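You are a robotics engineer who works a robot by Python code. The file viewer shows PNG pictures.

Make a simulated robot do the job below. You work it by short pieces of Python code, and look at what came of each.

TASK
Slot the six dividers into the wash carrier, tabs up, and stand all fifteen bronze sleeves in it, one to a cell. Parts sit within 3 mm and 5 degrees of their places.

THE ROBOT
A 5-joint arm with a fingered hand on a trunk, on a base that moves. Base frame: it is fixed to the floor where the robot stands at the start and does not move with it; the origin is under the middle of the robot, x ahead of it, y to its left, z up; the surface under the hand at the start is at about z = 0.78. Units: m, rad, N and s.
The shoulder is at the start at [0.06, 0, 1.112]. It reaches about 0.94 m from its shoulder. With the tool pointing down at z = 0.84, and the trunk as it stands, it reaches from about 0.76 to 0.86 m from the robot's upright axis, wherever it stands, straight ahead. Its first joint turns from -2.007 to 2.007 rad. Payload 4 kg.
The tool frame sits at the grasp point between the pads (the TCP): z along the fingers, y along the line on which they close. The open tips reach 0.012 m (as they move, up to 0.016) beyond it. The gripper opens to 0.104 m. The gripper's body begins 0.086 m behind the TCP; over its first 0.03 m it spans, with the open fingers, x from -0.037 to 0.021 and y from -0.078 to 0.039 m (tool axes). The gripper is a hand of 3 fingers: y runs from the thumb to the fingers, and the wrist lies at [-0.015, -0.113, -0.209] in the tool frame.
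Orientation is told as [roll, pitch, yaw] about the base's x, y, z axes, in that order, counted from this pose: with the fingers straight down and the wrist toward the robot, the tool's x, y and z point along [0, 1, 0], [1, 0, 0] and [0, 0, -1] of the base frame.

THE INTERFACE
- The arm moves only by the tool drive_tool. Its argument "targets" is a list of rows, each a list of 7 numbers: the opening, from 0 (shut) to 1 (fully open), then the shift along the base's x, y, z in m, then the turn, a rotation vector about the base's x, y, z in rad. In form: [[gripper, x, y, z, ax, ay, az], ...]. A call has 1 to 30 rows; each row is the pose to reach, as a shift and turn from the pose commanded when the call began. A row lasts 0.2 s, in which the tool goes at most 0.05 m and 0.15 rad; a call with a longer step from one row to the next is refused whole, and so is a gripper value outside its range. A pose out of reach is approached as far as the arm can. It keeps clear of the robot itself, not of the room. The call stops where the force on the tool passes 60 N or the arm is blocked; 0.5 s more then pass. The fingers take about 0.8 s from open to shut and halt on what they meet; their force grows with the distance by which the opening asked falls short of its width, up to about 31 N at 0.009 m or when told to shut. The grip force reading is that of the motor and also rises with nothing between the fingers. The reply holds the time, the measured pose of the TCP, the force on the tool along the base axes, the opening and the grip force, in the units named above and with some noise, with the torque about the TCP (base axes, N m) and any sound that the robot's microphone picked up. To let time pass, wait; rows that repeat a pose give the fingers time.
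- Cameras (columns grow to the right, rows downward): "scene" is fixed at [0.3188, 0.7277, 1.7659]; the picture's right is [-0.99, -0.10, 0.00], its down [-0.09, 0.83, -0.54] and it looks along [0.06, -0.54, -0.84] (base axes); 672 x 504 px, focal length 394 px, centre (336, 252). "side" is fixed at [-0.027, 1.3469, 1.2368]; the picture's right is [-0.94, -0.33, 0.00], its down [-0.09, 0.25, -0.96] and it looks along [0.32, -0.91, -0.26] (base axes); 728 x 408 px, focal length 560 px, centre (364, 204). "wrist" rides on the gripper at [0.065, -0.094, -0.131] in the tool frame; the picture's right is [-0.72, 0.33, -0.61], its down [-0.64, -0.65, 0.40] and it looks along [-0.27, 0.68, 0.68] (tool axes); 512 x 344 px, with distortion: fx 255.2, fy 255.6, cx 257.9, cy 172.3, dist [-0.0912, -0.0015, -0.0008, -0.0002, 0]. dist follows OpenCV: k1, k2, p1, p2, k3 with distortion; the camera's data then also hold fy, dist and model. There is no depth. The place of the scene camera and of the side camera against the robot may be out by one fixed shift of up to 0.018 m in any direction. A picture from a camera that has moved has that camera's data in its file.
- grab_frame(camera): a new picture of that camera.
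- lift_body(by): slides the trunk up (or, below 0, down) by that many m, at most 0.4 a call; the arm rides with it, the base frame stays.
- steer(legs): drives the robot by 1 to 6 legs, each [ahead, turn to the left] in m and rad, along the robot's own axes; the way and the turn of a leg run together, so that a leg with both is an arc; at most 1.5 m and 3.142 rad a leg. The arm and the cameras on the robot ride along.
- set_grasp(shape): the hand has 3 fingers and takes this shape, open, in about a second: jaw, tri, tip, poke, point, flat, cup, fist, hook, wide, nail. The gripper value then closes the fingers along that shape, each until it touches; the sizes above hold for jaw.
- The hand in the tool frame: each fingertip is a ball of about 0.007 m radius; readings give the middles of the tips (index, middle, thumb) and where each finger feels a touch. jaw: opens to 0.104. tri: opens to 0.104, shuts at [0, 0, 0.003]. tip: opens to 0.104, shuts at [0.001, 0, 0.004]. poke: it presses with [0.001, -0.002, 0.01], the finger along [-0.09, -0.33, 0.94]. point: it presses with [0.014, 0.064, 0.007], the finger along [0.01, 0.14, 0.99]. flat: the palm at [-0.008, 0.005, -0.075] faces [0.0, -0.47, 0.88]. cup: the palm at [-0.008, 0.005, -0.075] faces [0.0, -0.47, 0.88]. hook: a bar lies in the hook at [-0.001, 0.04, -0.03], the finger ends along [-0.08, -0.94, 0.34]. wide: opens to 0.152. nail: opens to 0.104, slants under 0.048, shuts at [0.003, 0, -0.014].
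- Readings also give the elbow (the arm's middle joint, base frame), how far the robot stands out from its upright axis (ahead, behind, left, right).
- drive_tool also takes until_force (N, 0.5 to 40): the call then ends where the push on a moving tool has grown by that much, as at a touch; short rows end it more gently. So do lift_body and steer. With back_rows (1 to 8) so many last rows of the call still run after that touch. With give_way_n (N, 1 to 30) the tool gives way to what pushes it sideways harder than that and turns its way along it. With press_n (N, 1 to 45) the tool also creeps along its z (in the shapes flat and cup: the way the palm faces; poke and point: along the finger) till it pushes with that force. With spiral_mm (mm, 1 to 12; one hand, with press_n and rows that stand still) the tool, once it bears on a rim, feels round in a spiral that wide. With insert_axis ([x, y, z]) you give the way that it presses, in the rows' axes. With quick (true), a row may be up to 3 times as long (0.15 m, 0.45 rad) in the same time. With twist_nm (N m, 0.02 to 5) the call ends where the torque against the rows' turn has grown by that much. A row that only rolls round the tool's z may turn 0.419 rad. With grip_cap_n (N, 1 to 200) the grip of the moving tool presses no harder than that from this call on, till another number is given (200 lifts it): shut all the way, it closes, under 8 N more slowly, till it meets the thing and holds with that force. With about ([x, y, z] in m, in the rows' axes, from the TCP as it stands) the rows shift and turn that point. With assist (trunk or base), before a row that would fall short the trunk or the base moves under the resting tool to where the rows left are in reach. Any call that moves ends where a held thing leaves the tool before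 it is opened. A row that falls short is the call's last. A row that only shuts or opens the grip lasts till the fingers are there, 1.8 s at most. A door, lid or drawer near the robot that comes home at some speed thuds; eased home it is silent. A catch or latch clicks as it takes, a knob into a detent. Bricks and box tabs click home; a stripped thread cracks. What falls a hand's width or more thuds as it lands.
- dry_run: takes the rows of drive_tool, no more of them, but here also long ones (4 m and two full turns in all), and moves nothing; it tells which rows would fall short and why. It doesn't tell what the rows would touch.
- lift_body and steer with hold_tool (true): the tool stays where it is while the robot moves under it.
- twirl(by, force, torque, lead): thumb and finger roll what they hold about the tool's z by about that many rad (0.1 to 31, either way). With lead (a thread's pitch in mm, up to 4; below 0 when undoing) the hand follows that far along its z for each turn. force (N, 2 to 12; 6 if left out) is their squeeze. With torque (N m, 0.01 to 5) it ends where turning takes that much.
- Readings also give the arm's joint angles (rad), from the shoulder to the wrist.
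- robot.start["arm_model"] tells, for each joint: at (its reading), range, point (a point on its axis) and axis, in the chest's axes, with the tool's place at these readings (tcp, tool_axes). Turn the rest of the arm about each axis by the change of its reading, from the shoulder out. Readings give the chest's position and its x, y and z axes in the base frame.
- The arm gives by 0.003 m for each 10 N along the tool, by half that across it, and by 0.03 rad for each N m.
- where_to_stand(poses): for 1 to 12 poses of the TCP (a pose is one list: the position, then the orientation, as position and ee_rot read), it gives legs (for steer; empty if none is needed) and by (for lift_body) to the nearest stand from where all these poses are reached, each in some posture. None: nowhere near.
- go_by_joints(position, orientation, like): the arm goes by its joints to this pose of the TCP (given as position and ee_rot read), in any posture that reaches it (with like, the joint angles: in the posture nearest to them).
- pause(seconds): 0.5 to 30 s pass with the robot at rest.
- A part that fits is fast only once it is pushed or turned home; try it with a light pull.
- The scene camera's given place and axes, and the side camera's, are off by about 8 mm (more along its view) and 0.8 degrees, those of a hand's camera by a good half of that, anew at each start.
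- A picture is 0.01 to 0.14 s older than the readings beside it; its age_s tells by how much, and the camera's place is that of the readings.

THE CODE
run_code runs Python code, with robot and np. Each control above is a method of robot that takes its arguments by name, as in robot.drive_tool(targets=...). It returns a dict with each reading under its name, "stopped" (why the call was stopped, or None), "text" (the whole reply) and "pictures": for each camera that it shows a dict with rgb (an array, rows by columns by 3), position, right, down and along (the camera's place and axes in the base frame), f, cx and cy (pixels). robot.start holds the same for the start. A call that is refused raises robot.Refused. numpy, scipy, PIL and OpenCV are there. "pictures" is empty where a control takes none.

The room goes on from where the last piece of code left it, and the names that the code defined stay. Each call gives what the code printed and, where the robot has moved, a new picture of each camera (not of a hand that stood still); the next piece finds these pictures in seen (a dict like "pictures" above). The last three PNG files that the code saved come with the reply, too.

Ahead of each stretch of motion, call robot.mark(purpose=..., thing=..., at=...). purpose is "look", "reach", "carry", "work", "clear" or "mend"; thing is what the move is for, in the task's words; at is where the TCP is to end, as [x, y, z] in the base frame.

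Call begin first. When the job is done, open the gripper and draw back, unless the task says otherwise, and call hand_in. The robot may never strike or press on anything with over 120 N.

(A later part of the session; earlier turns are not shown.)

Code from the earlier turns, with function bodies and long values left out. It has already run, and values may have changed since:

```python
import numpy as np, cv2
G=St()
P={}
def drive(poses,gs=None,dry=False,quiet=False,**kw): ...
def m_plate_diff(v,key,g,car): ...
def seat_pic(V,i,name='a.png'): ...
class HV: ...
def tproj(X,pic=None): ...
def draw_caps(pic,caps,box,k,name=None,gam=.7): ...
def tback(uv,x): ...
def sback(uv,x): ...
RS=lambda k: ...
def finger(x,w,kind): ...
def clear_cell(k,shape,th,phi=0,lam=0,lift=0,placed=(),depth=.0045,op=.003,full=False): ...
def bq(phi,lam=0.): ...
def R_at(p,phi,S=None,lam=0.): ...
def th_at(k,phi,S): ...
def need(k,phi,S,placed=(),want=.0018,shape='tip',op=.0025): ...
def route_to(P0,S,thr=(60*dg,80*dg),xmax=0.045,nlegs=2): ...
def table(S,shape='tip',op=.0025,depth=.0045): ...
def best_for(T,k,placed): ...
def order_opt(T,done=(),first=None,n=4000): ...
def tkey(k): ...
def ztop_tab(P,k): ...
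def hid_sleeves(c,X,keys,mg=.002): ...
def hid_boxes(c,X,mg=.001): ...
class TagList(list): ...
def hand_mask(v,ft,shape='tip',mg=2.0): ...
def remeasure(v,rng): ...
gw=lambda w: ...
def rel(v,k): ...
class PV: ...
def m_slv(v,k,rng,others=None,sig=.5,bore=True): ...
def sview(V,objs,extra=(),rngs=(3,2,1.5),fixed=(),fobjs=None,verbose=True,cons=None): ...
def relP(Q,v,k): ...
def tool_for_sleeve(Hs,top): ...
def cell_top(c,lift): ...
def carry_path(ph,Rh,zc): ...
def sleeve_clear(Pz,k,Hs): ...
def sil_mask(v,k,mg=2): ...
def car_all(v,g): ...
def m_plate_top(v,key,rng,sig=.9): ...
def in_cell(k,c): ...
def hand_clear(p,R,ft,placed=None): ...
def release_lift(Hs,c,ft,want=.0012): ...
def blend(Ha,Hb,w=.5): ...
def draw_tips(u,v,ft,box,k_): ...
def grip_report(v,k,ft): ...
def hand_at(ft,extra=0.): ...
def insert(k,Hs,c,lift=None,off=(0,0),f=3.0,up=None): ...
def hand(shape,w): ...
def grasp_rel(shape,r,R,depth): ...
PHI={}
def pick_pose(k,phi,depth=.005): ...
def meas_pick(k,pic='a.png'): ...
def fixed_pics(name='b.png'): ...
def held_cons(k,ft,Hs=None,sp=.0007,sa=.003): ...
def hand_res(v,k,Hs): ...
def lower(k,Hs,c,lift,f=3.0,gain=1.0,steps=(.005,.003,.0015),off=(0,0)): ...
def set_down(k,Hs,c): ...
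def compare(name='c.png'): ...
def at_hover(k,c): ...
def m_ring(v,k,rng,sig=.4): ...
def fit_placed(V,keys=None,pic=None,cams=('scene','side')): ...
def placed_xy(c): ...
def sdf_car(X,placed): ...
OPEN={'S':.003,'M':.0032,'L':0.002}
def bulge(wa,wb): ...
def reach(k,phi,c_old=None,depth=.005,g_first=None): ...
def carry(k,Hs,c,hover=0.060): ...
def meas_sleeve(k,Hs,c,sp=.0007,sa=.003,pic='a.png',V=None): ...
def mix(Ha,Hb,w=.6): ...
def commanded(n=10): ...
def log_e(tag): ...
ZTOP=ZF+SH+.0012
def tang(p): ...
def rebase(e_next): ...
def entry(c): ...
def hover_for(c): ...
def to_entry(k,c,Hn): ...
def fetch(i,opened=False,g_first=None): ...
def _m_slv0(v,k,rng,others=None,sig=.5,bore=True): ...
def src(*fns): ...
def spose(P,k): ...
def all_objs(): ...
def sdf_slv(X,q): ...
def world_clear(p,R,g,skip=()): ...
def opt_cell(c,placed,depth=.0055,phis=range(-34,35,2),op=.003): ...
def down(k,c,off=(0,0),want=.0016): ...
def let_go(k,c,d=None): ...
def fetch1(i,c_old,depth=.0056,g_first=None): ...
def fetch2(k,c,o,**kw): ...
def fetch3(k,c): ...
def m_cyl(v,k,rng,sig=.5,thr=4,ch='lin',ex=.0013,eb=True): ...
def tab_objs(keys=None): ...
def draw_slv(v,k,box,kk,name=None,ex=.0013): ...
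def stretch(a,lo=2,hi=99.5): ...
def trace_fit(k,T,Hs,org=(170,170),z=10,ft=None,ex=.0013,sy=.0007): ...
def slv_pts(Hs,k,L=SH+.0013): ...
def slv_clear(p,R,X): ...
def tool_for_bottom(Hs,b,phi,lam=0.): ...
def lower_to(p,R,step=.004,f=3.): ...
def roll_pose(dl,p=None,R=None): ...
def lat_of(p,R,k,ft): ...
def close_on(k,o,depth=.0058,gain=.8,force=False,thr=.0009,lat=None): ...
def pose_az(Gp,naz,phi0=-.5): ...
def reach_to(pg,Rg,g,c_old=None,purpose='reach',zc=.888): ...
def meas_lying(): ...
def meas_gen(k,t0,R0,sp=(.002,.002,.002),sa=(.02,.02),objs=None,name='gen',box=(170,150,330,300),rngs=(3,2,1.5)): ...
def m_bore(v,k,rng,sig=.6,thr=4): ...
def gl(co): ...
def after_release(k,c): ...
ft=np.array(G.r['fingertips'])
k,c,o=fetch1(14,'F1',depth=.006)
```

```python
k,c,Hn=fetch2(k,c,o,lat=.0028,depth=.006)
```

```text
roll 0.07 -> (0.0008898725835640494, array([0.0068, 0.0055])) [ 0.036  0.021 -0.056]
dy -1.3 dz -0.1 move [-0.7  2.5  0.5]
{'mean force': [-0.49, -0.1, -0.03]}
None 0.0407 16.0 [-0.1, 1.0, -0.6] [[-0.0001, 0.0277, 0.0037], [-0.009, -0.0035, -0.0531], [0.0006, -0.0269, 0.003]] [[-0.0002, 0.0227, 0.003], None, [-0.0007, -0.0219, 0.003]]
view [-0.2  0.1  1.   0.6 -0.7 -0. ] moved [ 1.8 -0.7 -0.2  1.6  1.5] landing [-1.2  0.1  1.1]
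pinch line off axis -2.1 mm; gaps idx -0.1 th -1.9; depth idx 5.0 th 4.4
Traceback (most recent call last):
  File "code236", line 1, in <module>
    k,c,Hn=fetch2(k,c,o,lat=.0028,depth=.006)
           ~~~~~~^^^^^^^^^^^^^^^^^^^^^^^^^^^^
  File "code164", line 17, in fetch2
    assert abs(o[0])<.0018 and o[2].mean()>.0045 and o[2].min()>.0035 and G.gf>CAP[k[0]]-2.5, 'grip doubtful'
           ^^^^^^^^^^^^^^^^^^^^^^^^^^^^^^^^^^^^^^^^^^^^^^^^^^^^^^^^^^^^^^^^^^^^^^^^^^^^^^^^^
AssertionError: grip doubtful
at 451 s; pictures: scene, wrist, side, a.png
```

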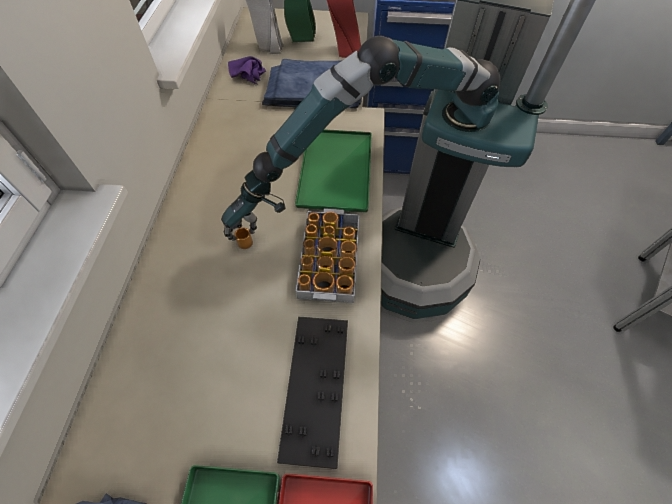

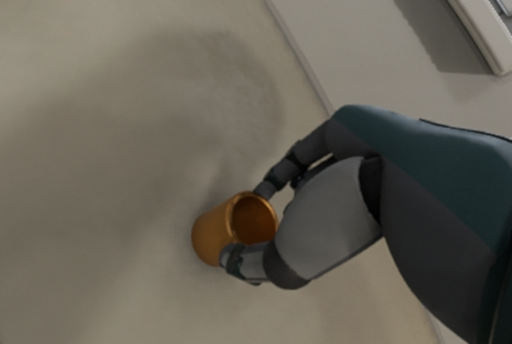

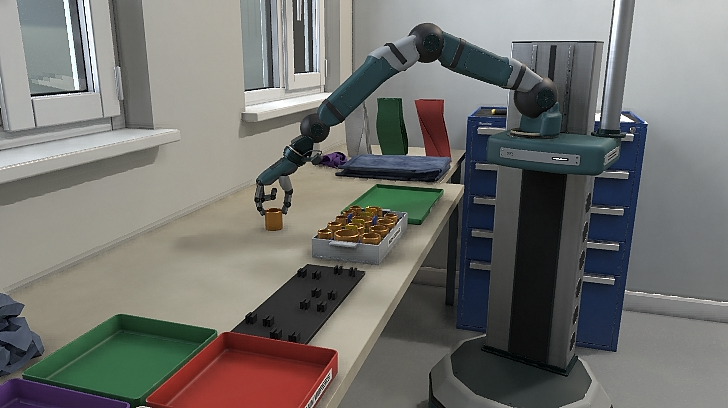

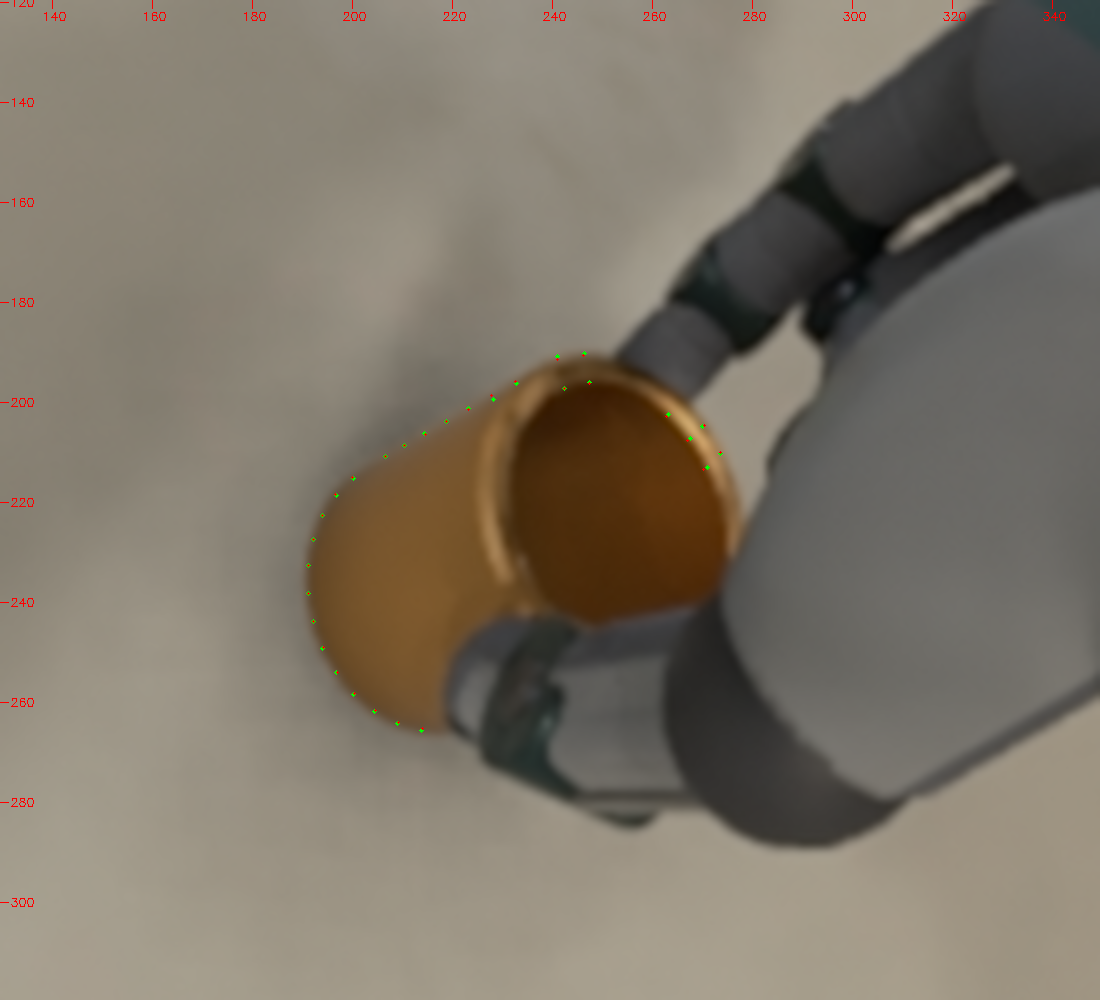

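```python
k,c,Hn=fetch3(k,c)
```

```text
12 rows, clearance 0.0094 elbow 1.28 2.45
{'stopped': None, 'time': 454.2, 'position': [0.3588, 0.0201, 0.8883], 'ee_rot': [-0.022, 0.003, 0.747], 'wrist_force': [0.3, 0.1, -2.6], 'moment': [0.02, -0.01, -0.01], 'grip_width': 0.0389, 'grip_force': 16.0}
[[0.0002, 0.0255, 0.003], [-0.0087, -0.0028, -0.0593], [0.0015, -0.0271, 0.0033]] [[-0.0002, 0.0223, 0.0041], None, [0.0004, -0.0219, 0.0026]]
{'w179': (410, 0.33), 'w179side': (17, 0.4), 'w179scene': (16, 0.23), 'c': (2400, 0.02)}
placed seen {'F5': [1.3, 1.2], 'C5': [-0.0, -1.7], 'N5': [1.4, 0.2], 'F4': [1.0, -1.8], 'C4': [1.1, -0.9], 'N4': [-0.2, -0.9], 'F3': [0.8, 0.2], 'C3': [0.3, -1.0], 'N3': [-1.1, 1.6], 'C2': [0.7, -0.4], 'F2': [0.3, -0.1], 'N2': [0.4, -1.7]}
view [-1.3 -0.5 -1.6 -0.3  0.9  0.4] in-hand change [ 0.9 -0.3 -0.3]
pinch line off axis -1.8 mm; gaps idx -2.0 th -2.0; depth idx 4.6 th 5.0
M6 in N1: bottom off [1.2 0.7] top off [1.5 0.6] mm, over floor 53.6, tilt 0.4 deg
landing [ 2.3  0.2 -2.7]
outline change px {9: 0.4, 17: 1.2, 18: 1.3, 19: 1.4, 20: 1.1, 21: 0.8, 22: 0.7, 23: 0.4, 24: 0.5, 25: 0.2, 26: -0.1, 27: 0.0, 28: 0.2, 40: 1.1, 41: 0.9, 42: 0.8, 43: 1.1}
release (np.float64(0.005), (np.float64(0.0016), 'wall:t0'))
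error vs command (radial, tangential, z) ('N1 hover', np.float64(1.2), np.float64(-0.6), np.float64(-2.1))
at 454 s; pictures: scene, wrist, side, a.png, b.png, c.png
```

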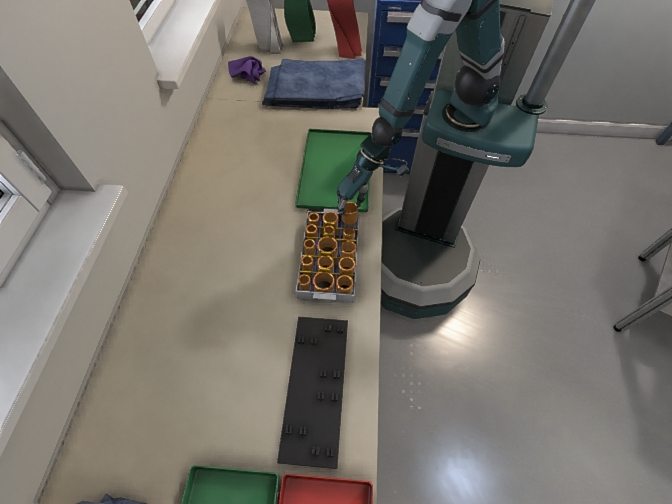

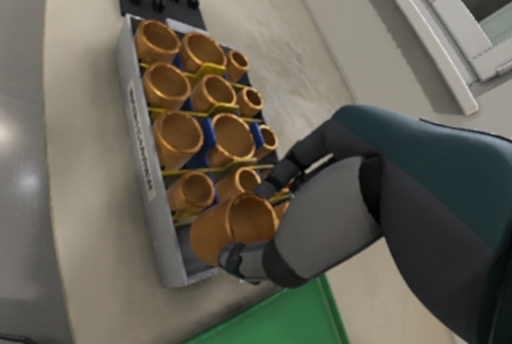

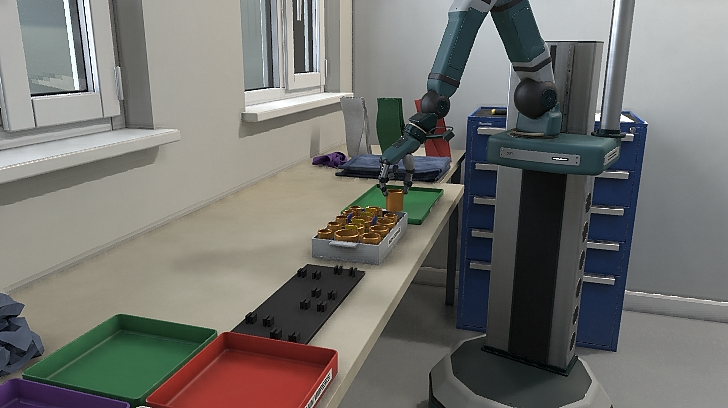

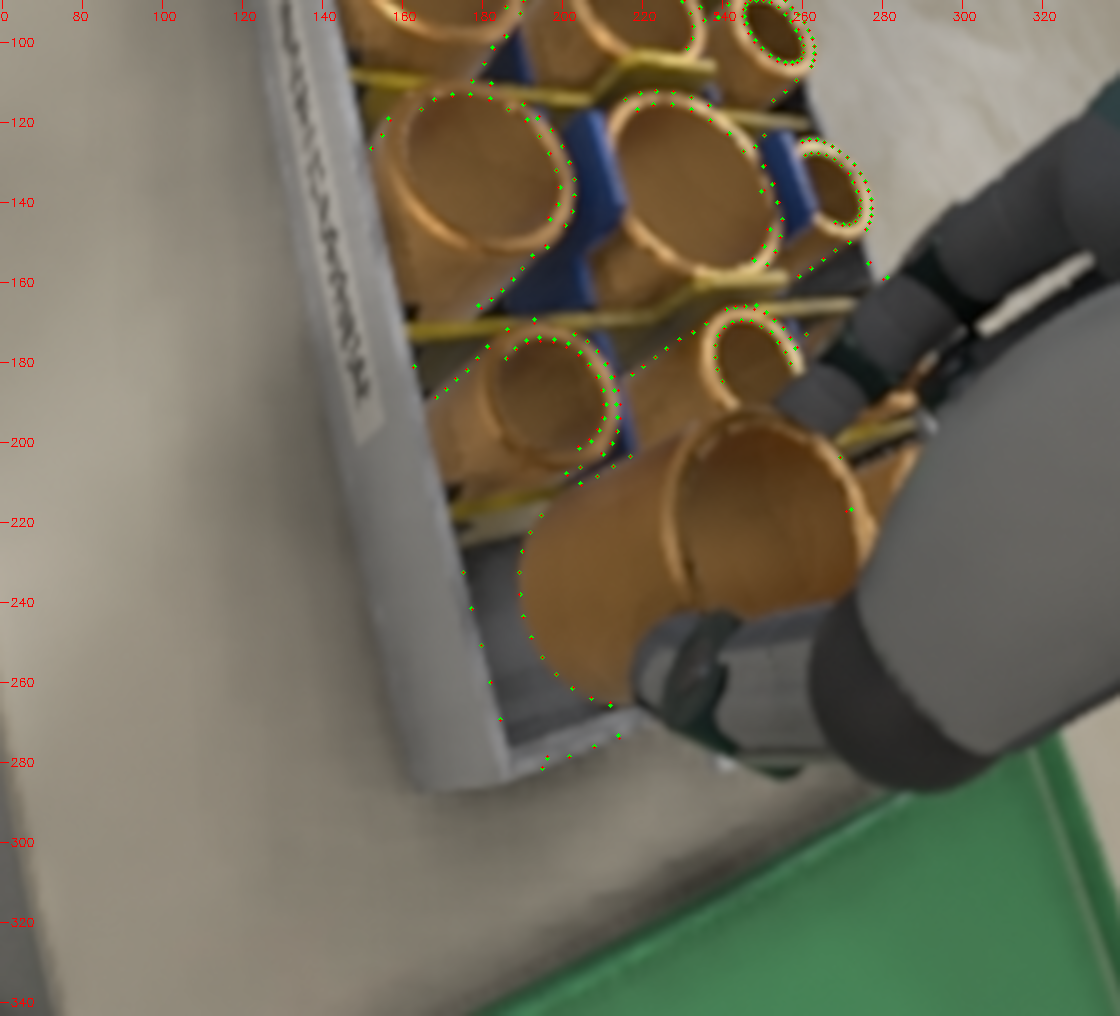

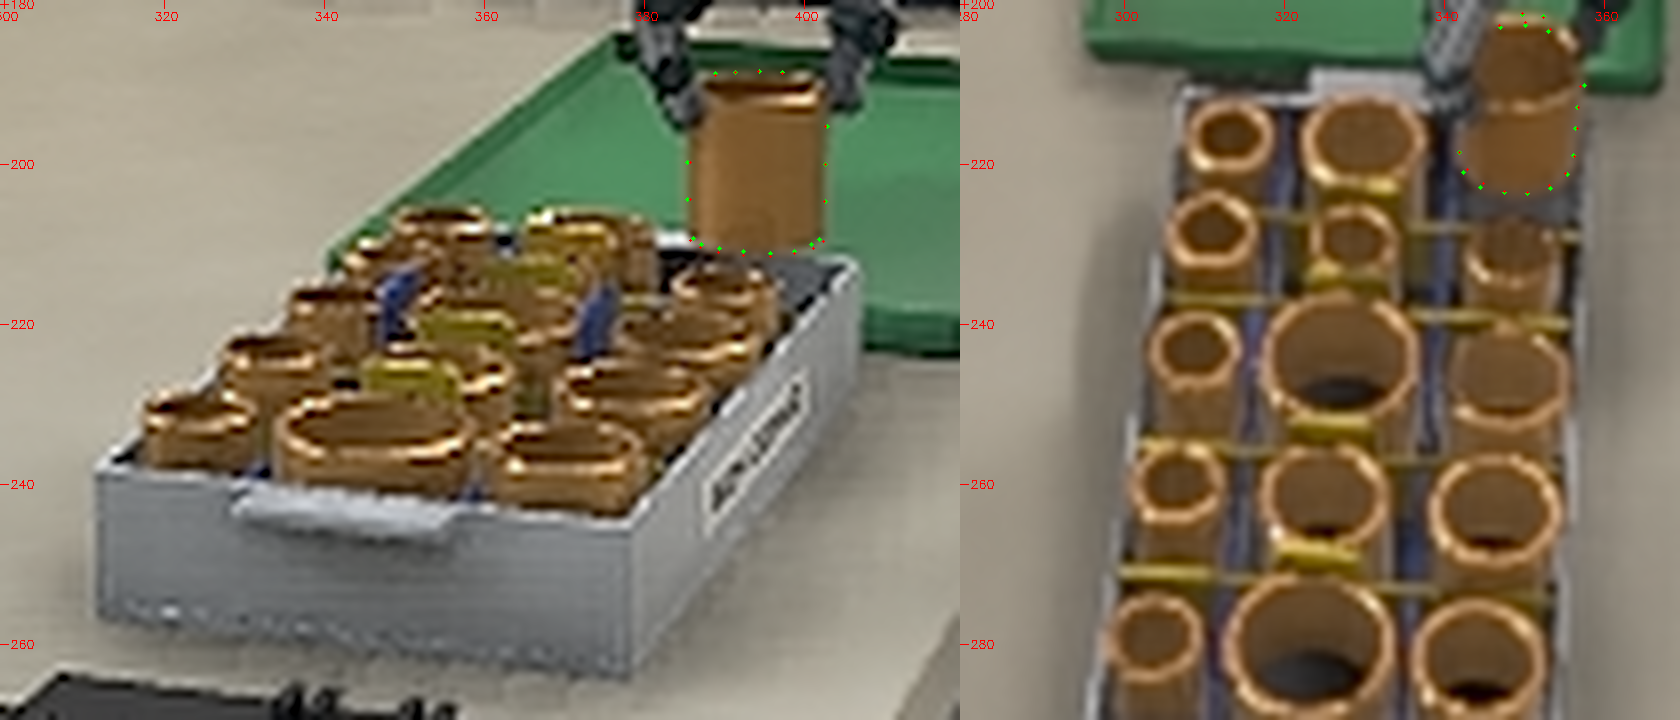

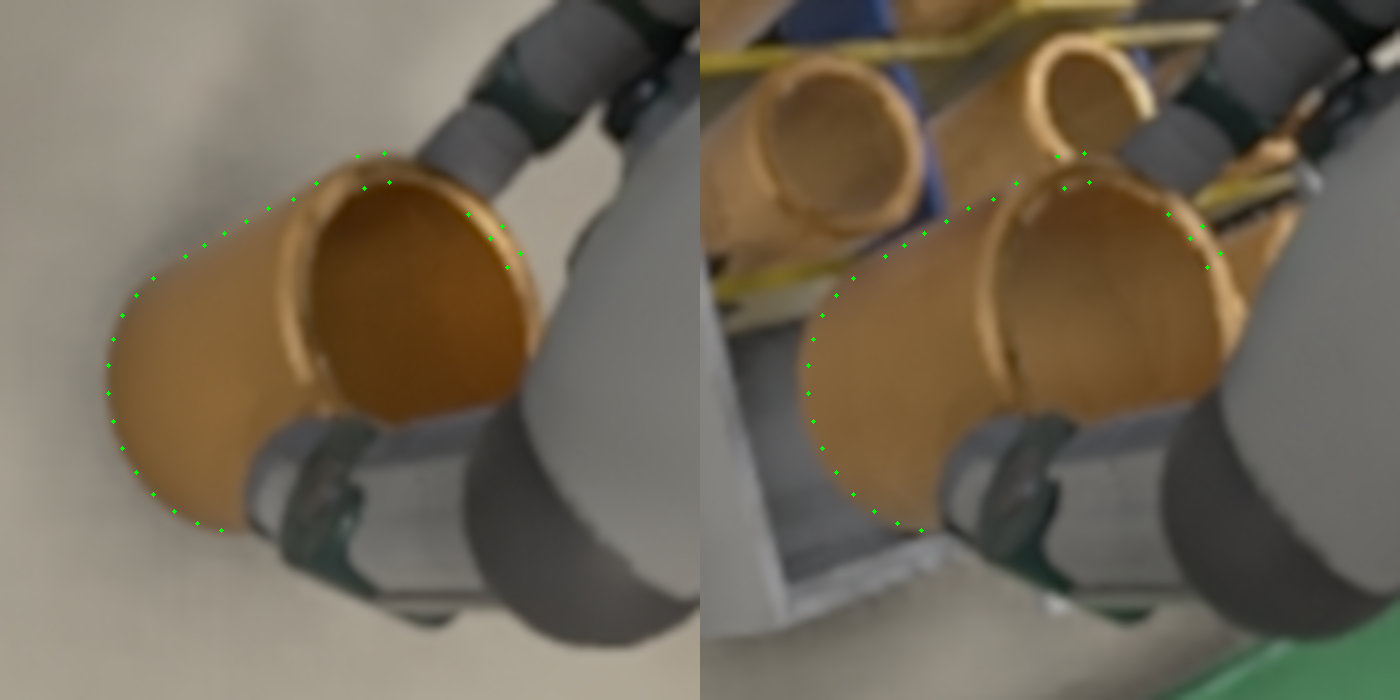

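```python
Hf,E=meas_sleeve(k,Hn,c,sp=.002,sa=.015); print(G.Hs,Hn,Hf,sep='\n')
def mix2(Ha,Hb,w):
    a=Ha[1]*(1-w)+Hb[1]*w; return Ha[0]*(1-w)+Hb[0]*w,a/np.linalg.norm(a)
G.Hs=mix2(Hn,Hf,.5)
E=to_entry(k,c,G.Hs)
```

```text
{'w180': (411, 0.33), 'w180side': (17, 0.31), 'w180scene': (16, 0.26), 'c': (2400, 0.01)}
placed seen {'F5': [1.6, 1.5], 'C5': [0.1, -1.5], 'N5': [1.5, 0.5], 'F4': [1.3, -1.5], 'C4': [1.3, -0.7], 'N4': [-0.1, -0.7], 'F3': [1.0, 0.3], 'C3': [0.5, -0.9], 'N3': [-1.0, 1.6], 'C2': [0.8, -0.3], 'F2': [0.2, 0.0], 'N2': [0.5, -1.6]}
view [-1.2 -0.5 -1.6  0.1  0.4  0.7] in-hand change [ 0.1  0.2 -0.4]
pinch line off axis -1.7 mm; gaps idx -2.1 th -1.9; depth idx 4.7 th 5.7
M6 in N1: bottom off [0.9 0.7] top off [1.6 0.8] mm, over floor 54.0, tilt 0.9 deg
(array([-0.0028,  0.0008,  0.0006]), array([-0.0275,  0.0002, -0.9996]))
(array([-0.0019,  0.0005,  0.0003]), array([-0.0283,  0.0008, -0.9996]))
(array([-0.0018,  0.0006, -0.0001]), array([-0.0308,  0.0111, -0.9995]))
move [-0.5 -0.8 -9.3] [ 0.001 -0.011  0.005]
{'stopped': None, 'time': 455.2, 'position': [0.3577, 0.0192, 0.8794], 'ee_rot': [-0.03, -0.002, 0.756], 'wrist_force': [-0.1, 0.2, -2.5], 'moment': [0.02, 0.01, 0.02], 'grip_width': 0.039, 'grip_force': 16.2}
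{'w181': (409, 0.34), 'w181side': (14, 0.31), 'w181scene': (14, 0.26), 'c': (2400, 0.01)}
placed seen {'F5': [1.2, 1.5], 'C5': [0.0, -1.5], 'N5': [1.4, 0.4], 'F4': [1.0, -1.6], 'C4': [1.0, -0.6], 'N4': [-0.3, -0.7], 'F3': [0.7, 0.4], 'C3': [0.3, -0.8], 'N3': [-0.8, 1.8], 'C2': [0.8, -0.1], 'N2': [0.3, -1.6]}
view [-0.4  0.5 -0.6  1.6 -0.6 -0.6] in-hand change [-0.5  0.1 -0.1]
pinch line off axis -1.6 mm; gaps idx -2.1 th -2.5; depth idx 4.8 th 4.8
M6 in N1: bottom off [-0.1 -0.8] top off [ 0.1 -0.7] mm, over floor 45.7, tilt 0.3 deg
error vs command (radial, tangential, z) ('N1 entry', np.float64(0.4), np.float64(-0.3), np.float64(-1.5))
at 455 s; pictures: scene, wrist, side, a.png, b.png
```

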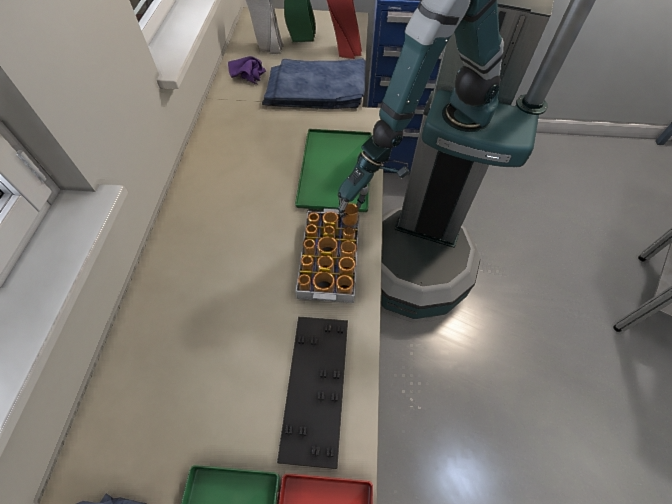

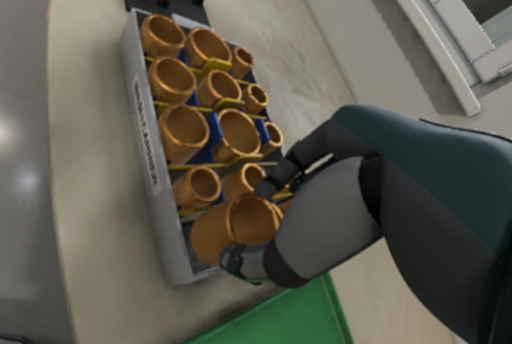

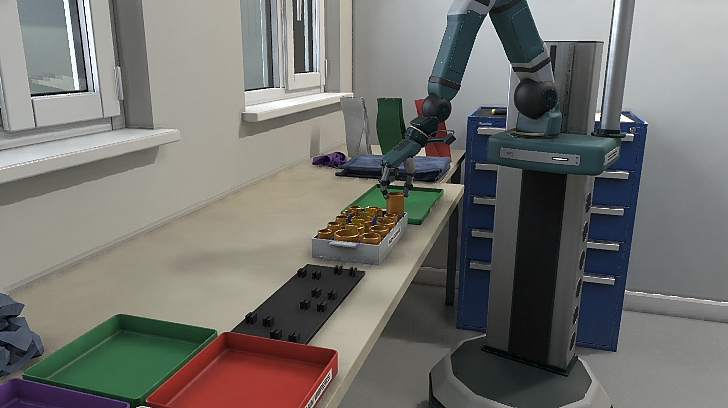

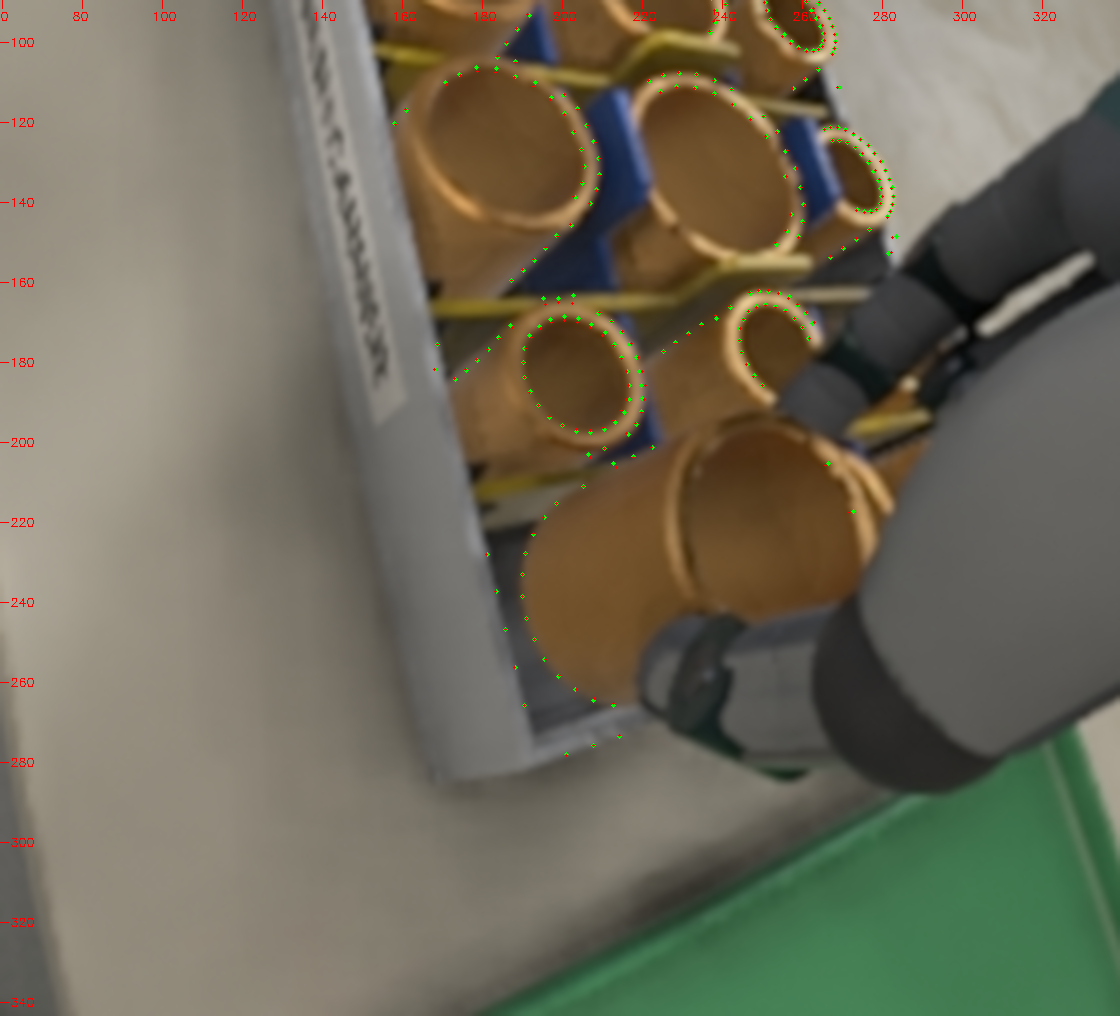

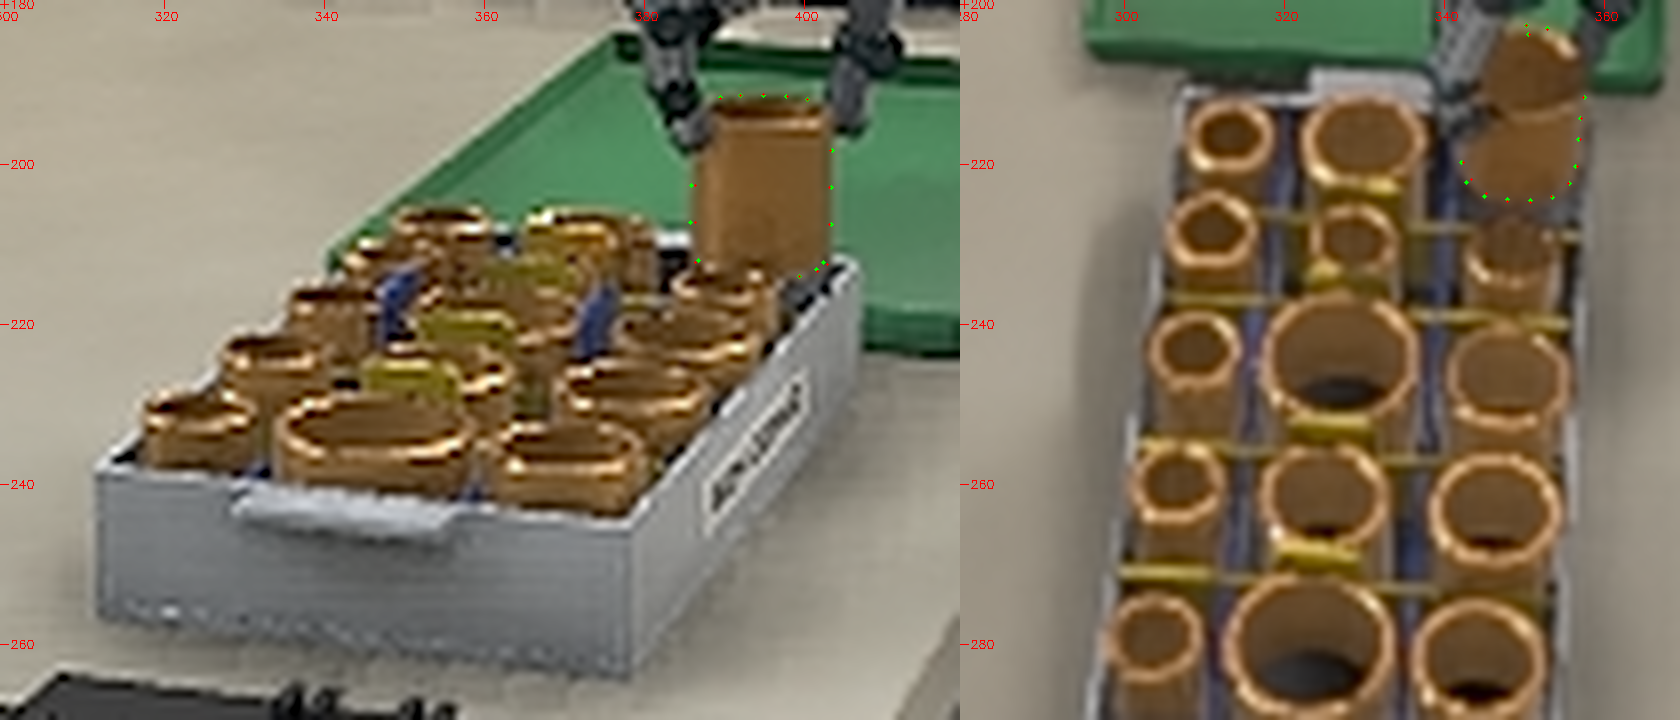

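```python
l,E=down(k,c,want=.0008)
```

```text
release lift 0.004 (np.float64(0.0009), 'wall:t0')
move [  0.4   0.5 -41.7] [ 0.001 -0.004 -0.004]
{'stopped': 'stopped in row 9: the force on the tool changed by as much as was aske', 'time': 457.6, 'position': [0.3582, 0.016, 0.8464], 'ee_rot': [-0.031, -0.01, 0.757], 'wrist_force': [0.4, 2.0, -1.1], 'moment': [-0.01, 0.0, 0.03], 'grip_width': 0.0392, 'grip_force': 16.4}
{'w182': (272, 0.35), 'w182side': (5, 0.2), 'w182scene': (7, 0.13), 'c': (2400, 0.0)}
placed seen {'F5': [1.4, 1.3], 'C5': [0.2, -1.8], 'N5': [1.6, 0.1], 'F4': [1.1, -1.7], 'C4': [1.1, -0.7], 'N4': [-0.5, -0.9], 'F3': [1.0, 0.6], 'C3': [0.1, -1.0], 'N3': [-0.9, 1.6], 'C2': [0.9, -0.1], 'N2': [0.3, -1.5]}
view [-1.3  0.8 -1.8  0.1 -0.3  0.2] in-hand change [0.8 1.  0.1]
pinch line off axis -0.7 mm; gaps idx -2.3 th -1.7; depth idx 5.5 th 5.5
M6 in N1: bottom off [ 1.1 -0.6] top off [ 0.7 -0.6] mm, over floor 11.0, tilt 0.5 deg
error vs command (radial, tangential, z) ('N1 down', np.float64(-0.5), np.float64(-1.9), np.float64(-2.3))
hand clearance (np.float64(0.0069), 'wall:t0') [[-0.0015, 0.0226, 0.0041], None, [-0.0002, -0.022, 0.0031]]
at 458 s; pictures: scene, wrist, side, a.png, b.png
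```

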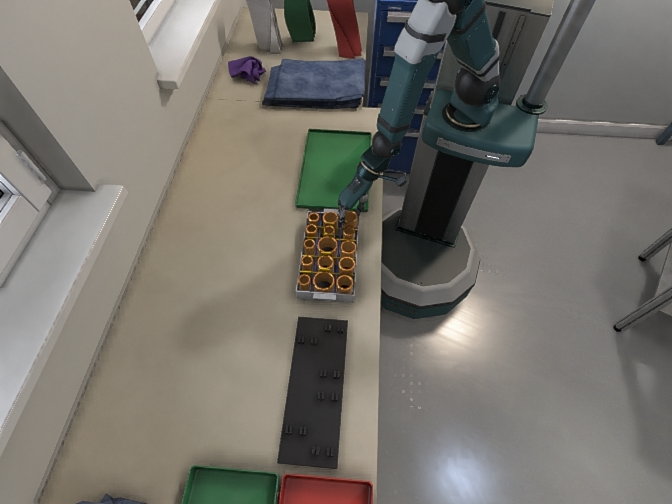

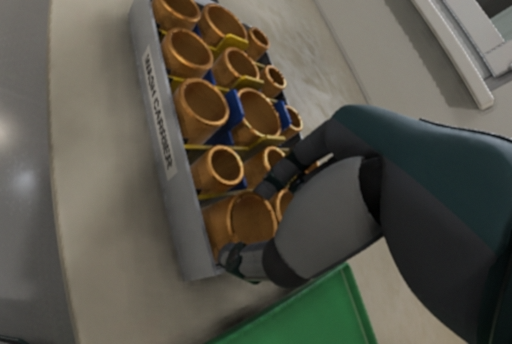

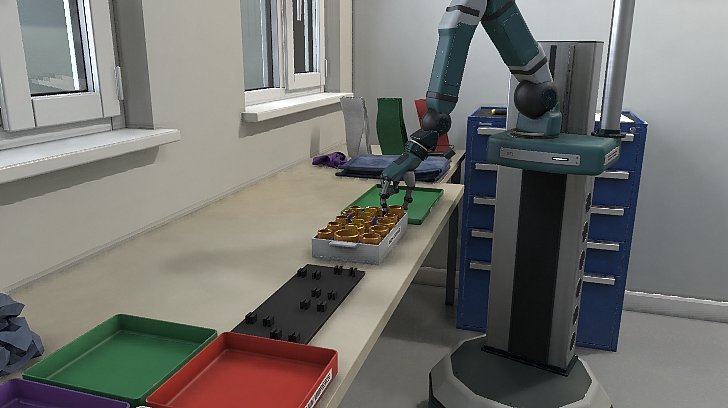

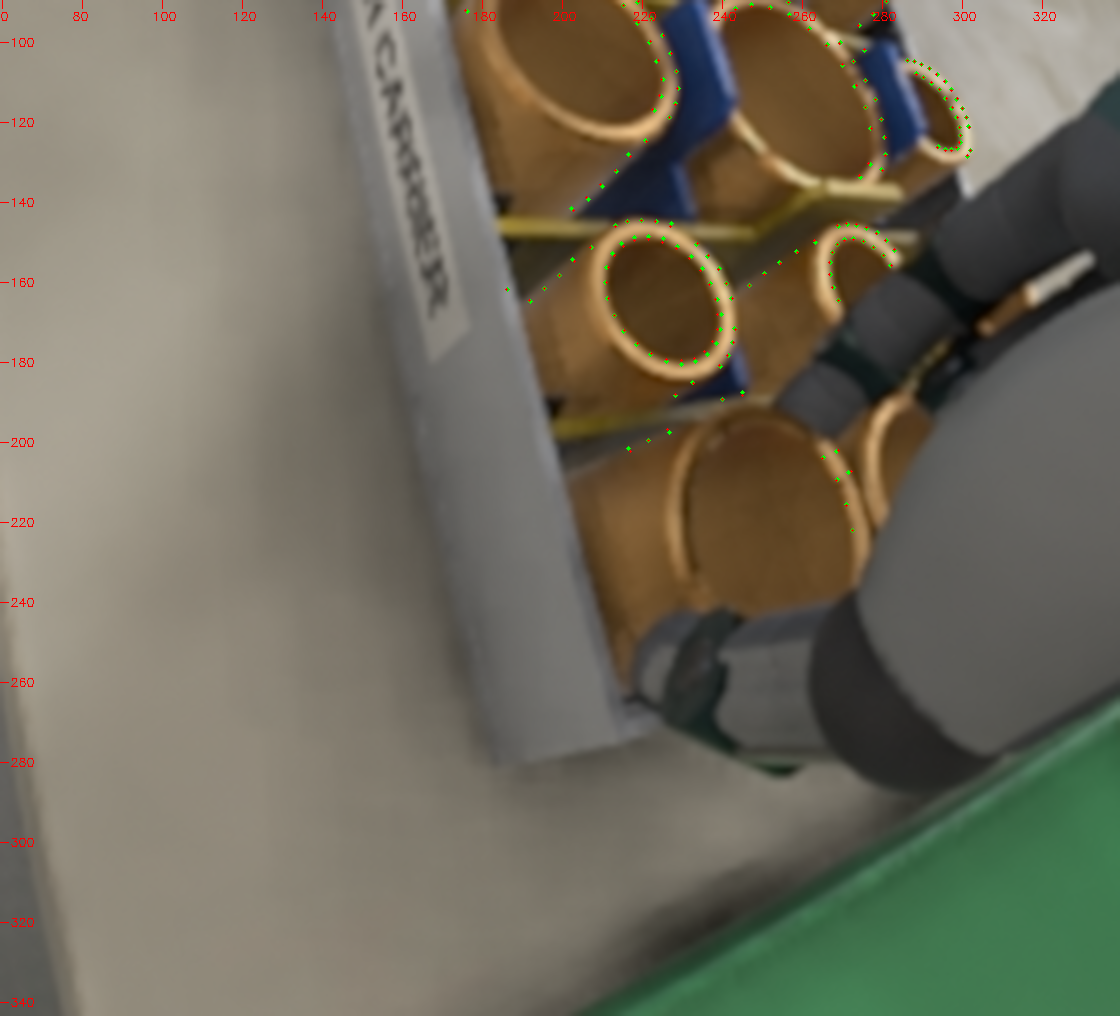

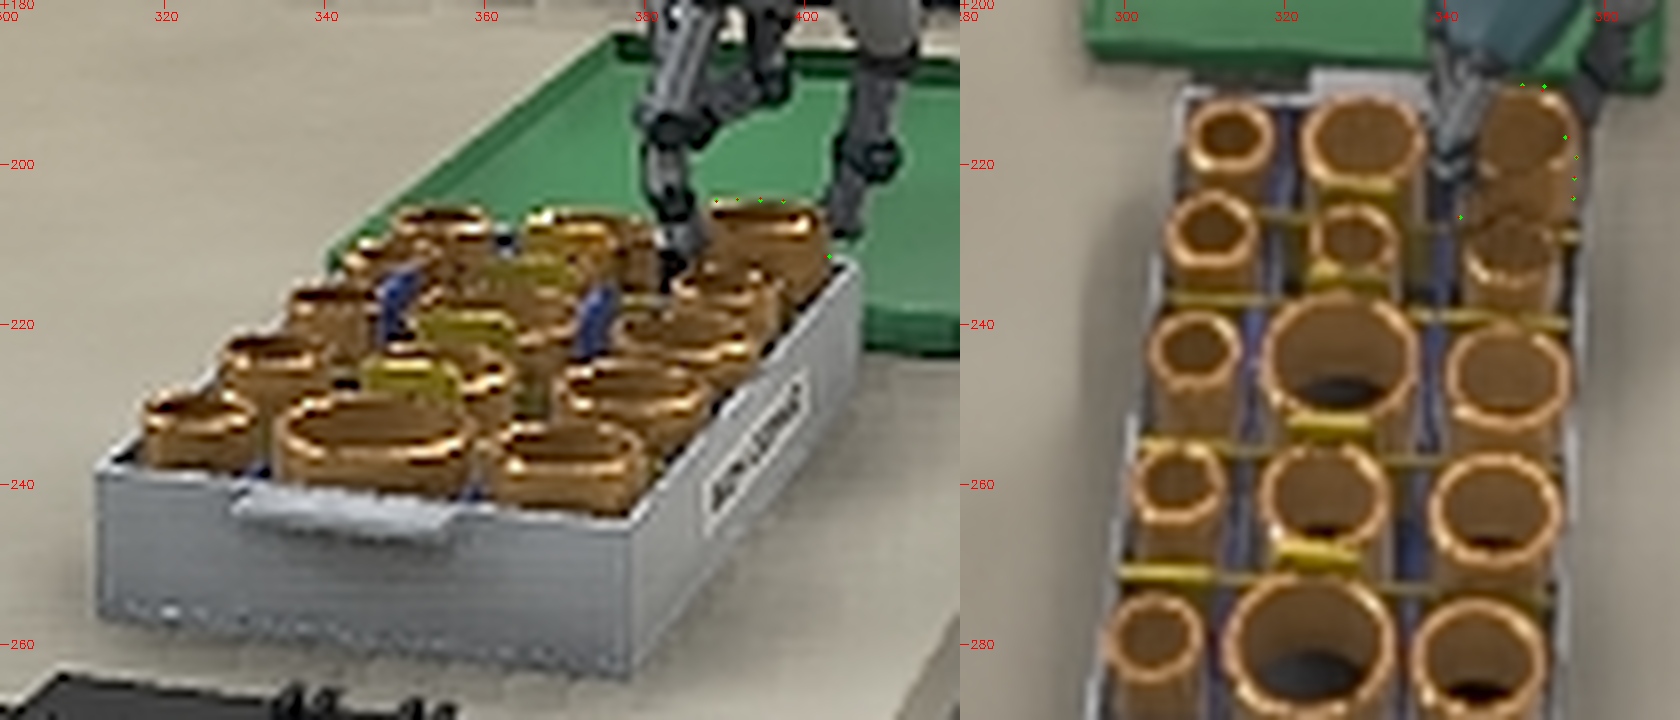

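```python
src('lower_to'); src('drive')
d=np.array([-.0008,.0015,0])
Pz=[(G.cp+d*s+[0,0,-z],G.cR) for s,z in ((.8,.001),(1,.0035),(1,.0066))]
print([hand_clear(p,R,G.r['fingertips']) for p,R in Pz])
robot.mark(purpose='carry',thing='bronze sleeve',at=list(map(float,Pz[-1][0])))
r=drive(Pz,0.,until_force=3.5)
Hn,E=meas_sleeve(k,G.Hm,c); print('hand clearance',hand_clear(G.cp,G.cR,r['fingertips']),r.get('touch')); fixed_pics()
```

```text
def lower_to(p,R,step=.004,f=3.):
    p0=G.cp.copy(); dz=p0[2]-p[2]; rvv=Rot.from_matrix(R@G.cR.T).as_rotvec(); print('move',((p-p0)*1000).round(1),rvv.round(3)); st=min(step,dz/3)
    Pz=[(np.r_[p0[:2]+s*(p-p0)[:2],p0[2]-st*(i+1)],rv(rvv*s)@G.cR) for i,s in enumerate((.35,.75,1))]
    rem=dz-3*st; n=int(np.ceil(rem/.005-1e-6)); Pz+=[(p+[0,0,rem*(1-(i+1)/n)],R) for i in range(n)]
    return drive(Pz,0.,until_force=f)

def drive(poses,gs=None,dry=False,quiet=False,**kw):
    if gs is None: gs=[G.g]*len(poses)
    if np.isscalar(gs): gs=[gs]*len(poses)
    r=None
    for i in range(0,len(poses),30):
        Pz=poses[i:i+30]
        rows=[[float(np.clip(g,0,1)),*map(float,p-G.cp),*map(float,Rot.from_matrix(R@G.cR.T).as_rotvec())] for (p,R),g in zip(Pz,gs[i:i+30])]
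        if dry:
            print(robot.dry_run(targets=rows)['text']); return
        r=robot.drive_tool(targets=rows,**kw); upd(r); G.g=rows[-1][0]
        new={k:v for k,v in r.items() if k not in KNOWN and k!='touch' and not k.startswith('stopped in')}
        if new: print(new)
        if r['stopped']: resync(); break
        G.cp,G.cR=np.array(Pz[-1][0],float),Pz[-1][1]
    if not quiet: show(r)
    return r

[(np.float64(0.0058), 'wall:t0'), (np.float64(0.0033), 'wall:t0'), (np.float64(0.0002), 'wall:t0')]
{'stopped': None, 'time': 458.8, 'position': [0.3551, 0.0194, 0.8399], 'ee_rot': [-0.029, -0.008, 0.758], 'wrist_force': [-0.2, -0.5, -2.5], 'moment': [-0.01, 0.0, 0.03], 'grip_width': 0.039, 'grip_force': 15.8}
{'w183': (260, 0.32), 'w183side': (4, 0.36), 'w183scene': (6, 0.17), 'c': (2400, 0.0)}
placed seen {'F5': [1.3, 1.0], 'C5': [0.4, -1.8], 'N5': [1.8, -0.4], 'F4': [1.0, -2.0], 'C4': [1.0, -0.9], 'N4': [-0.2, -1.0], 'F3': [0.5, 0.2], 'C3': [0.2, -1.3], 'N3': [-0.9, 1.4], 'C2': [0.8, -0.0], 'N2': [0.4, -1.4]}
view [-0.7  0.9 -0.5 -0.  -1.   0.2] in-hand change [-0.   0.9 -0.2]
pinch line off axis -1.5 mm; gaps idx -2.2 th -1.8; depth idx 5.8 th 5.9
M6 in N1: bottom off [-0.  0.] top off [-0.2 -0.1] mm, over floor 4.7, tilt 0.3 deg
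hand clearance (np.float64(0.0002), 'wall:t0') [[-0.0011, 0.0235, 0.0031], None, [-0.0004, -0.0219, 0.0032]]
at 459 s; pictures: scene, wrist, side, a.png, b.png
```

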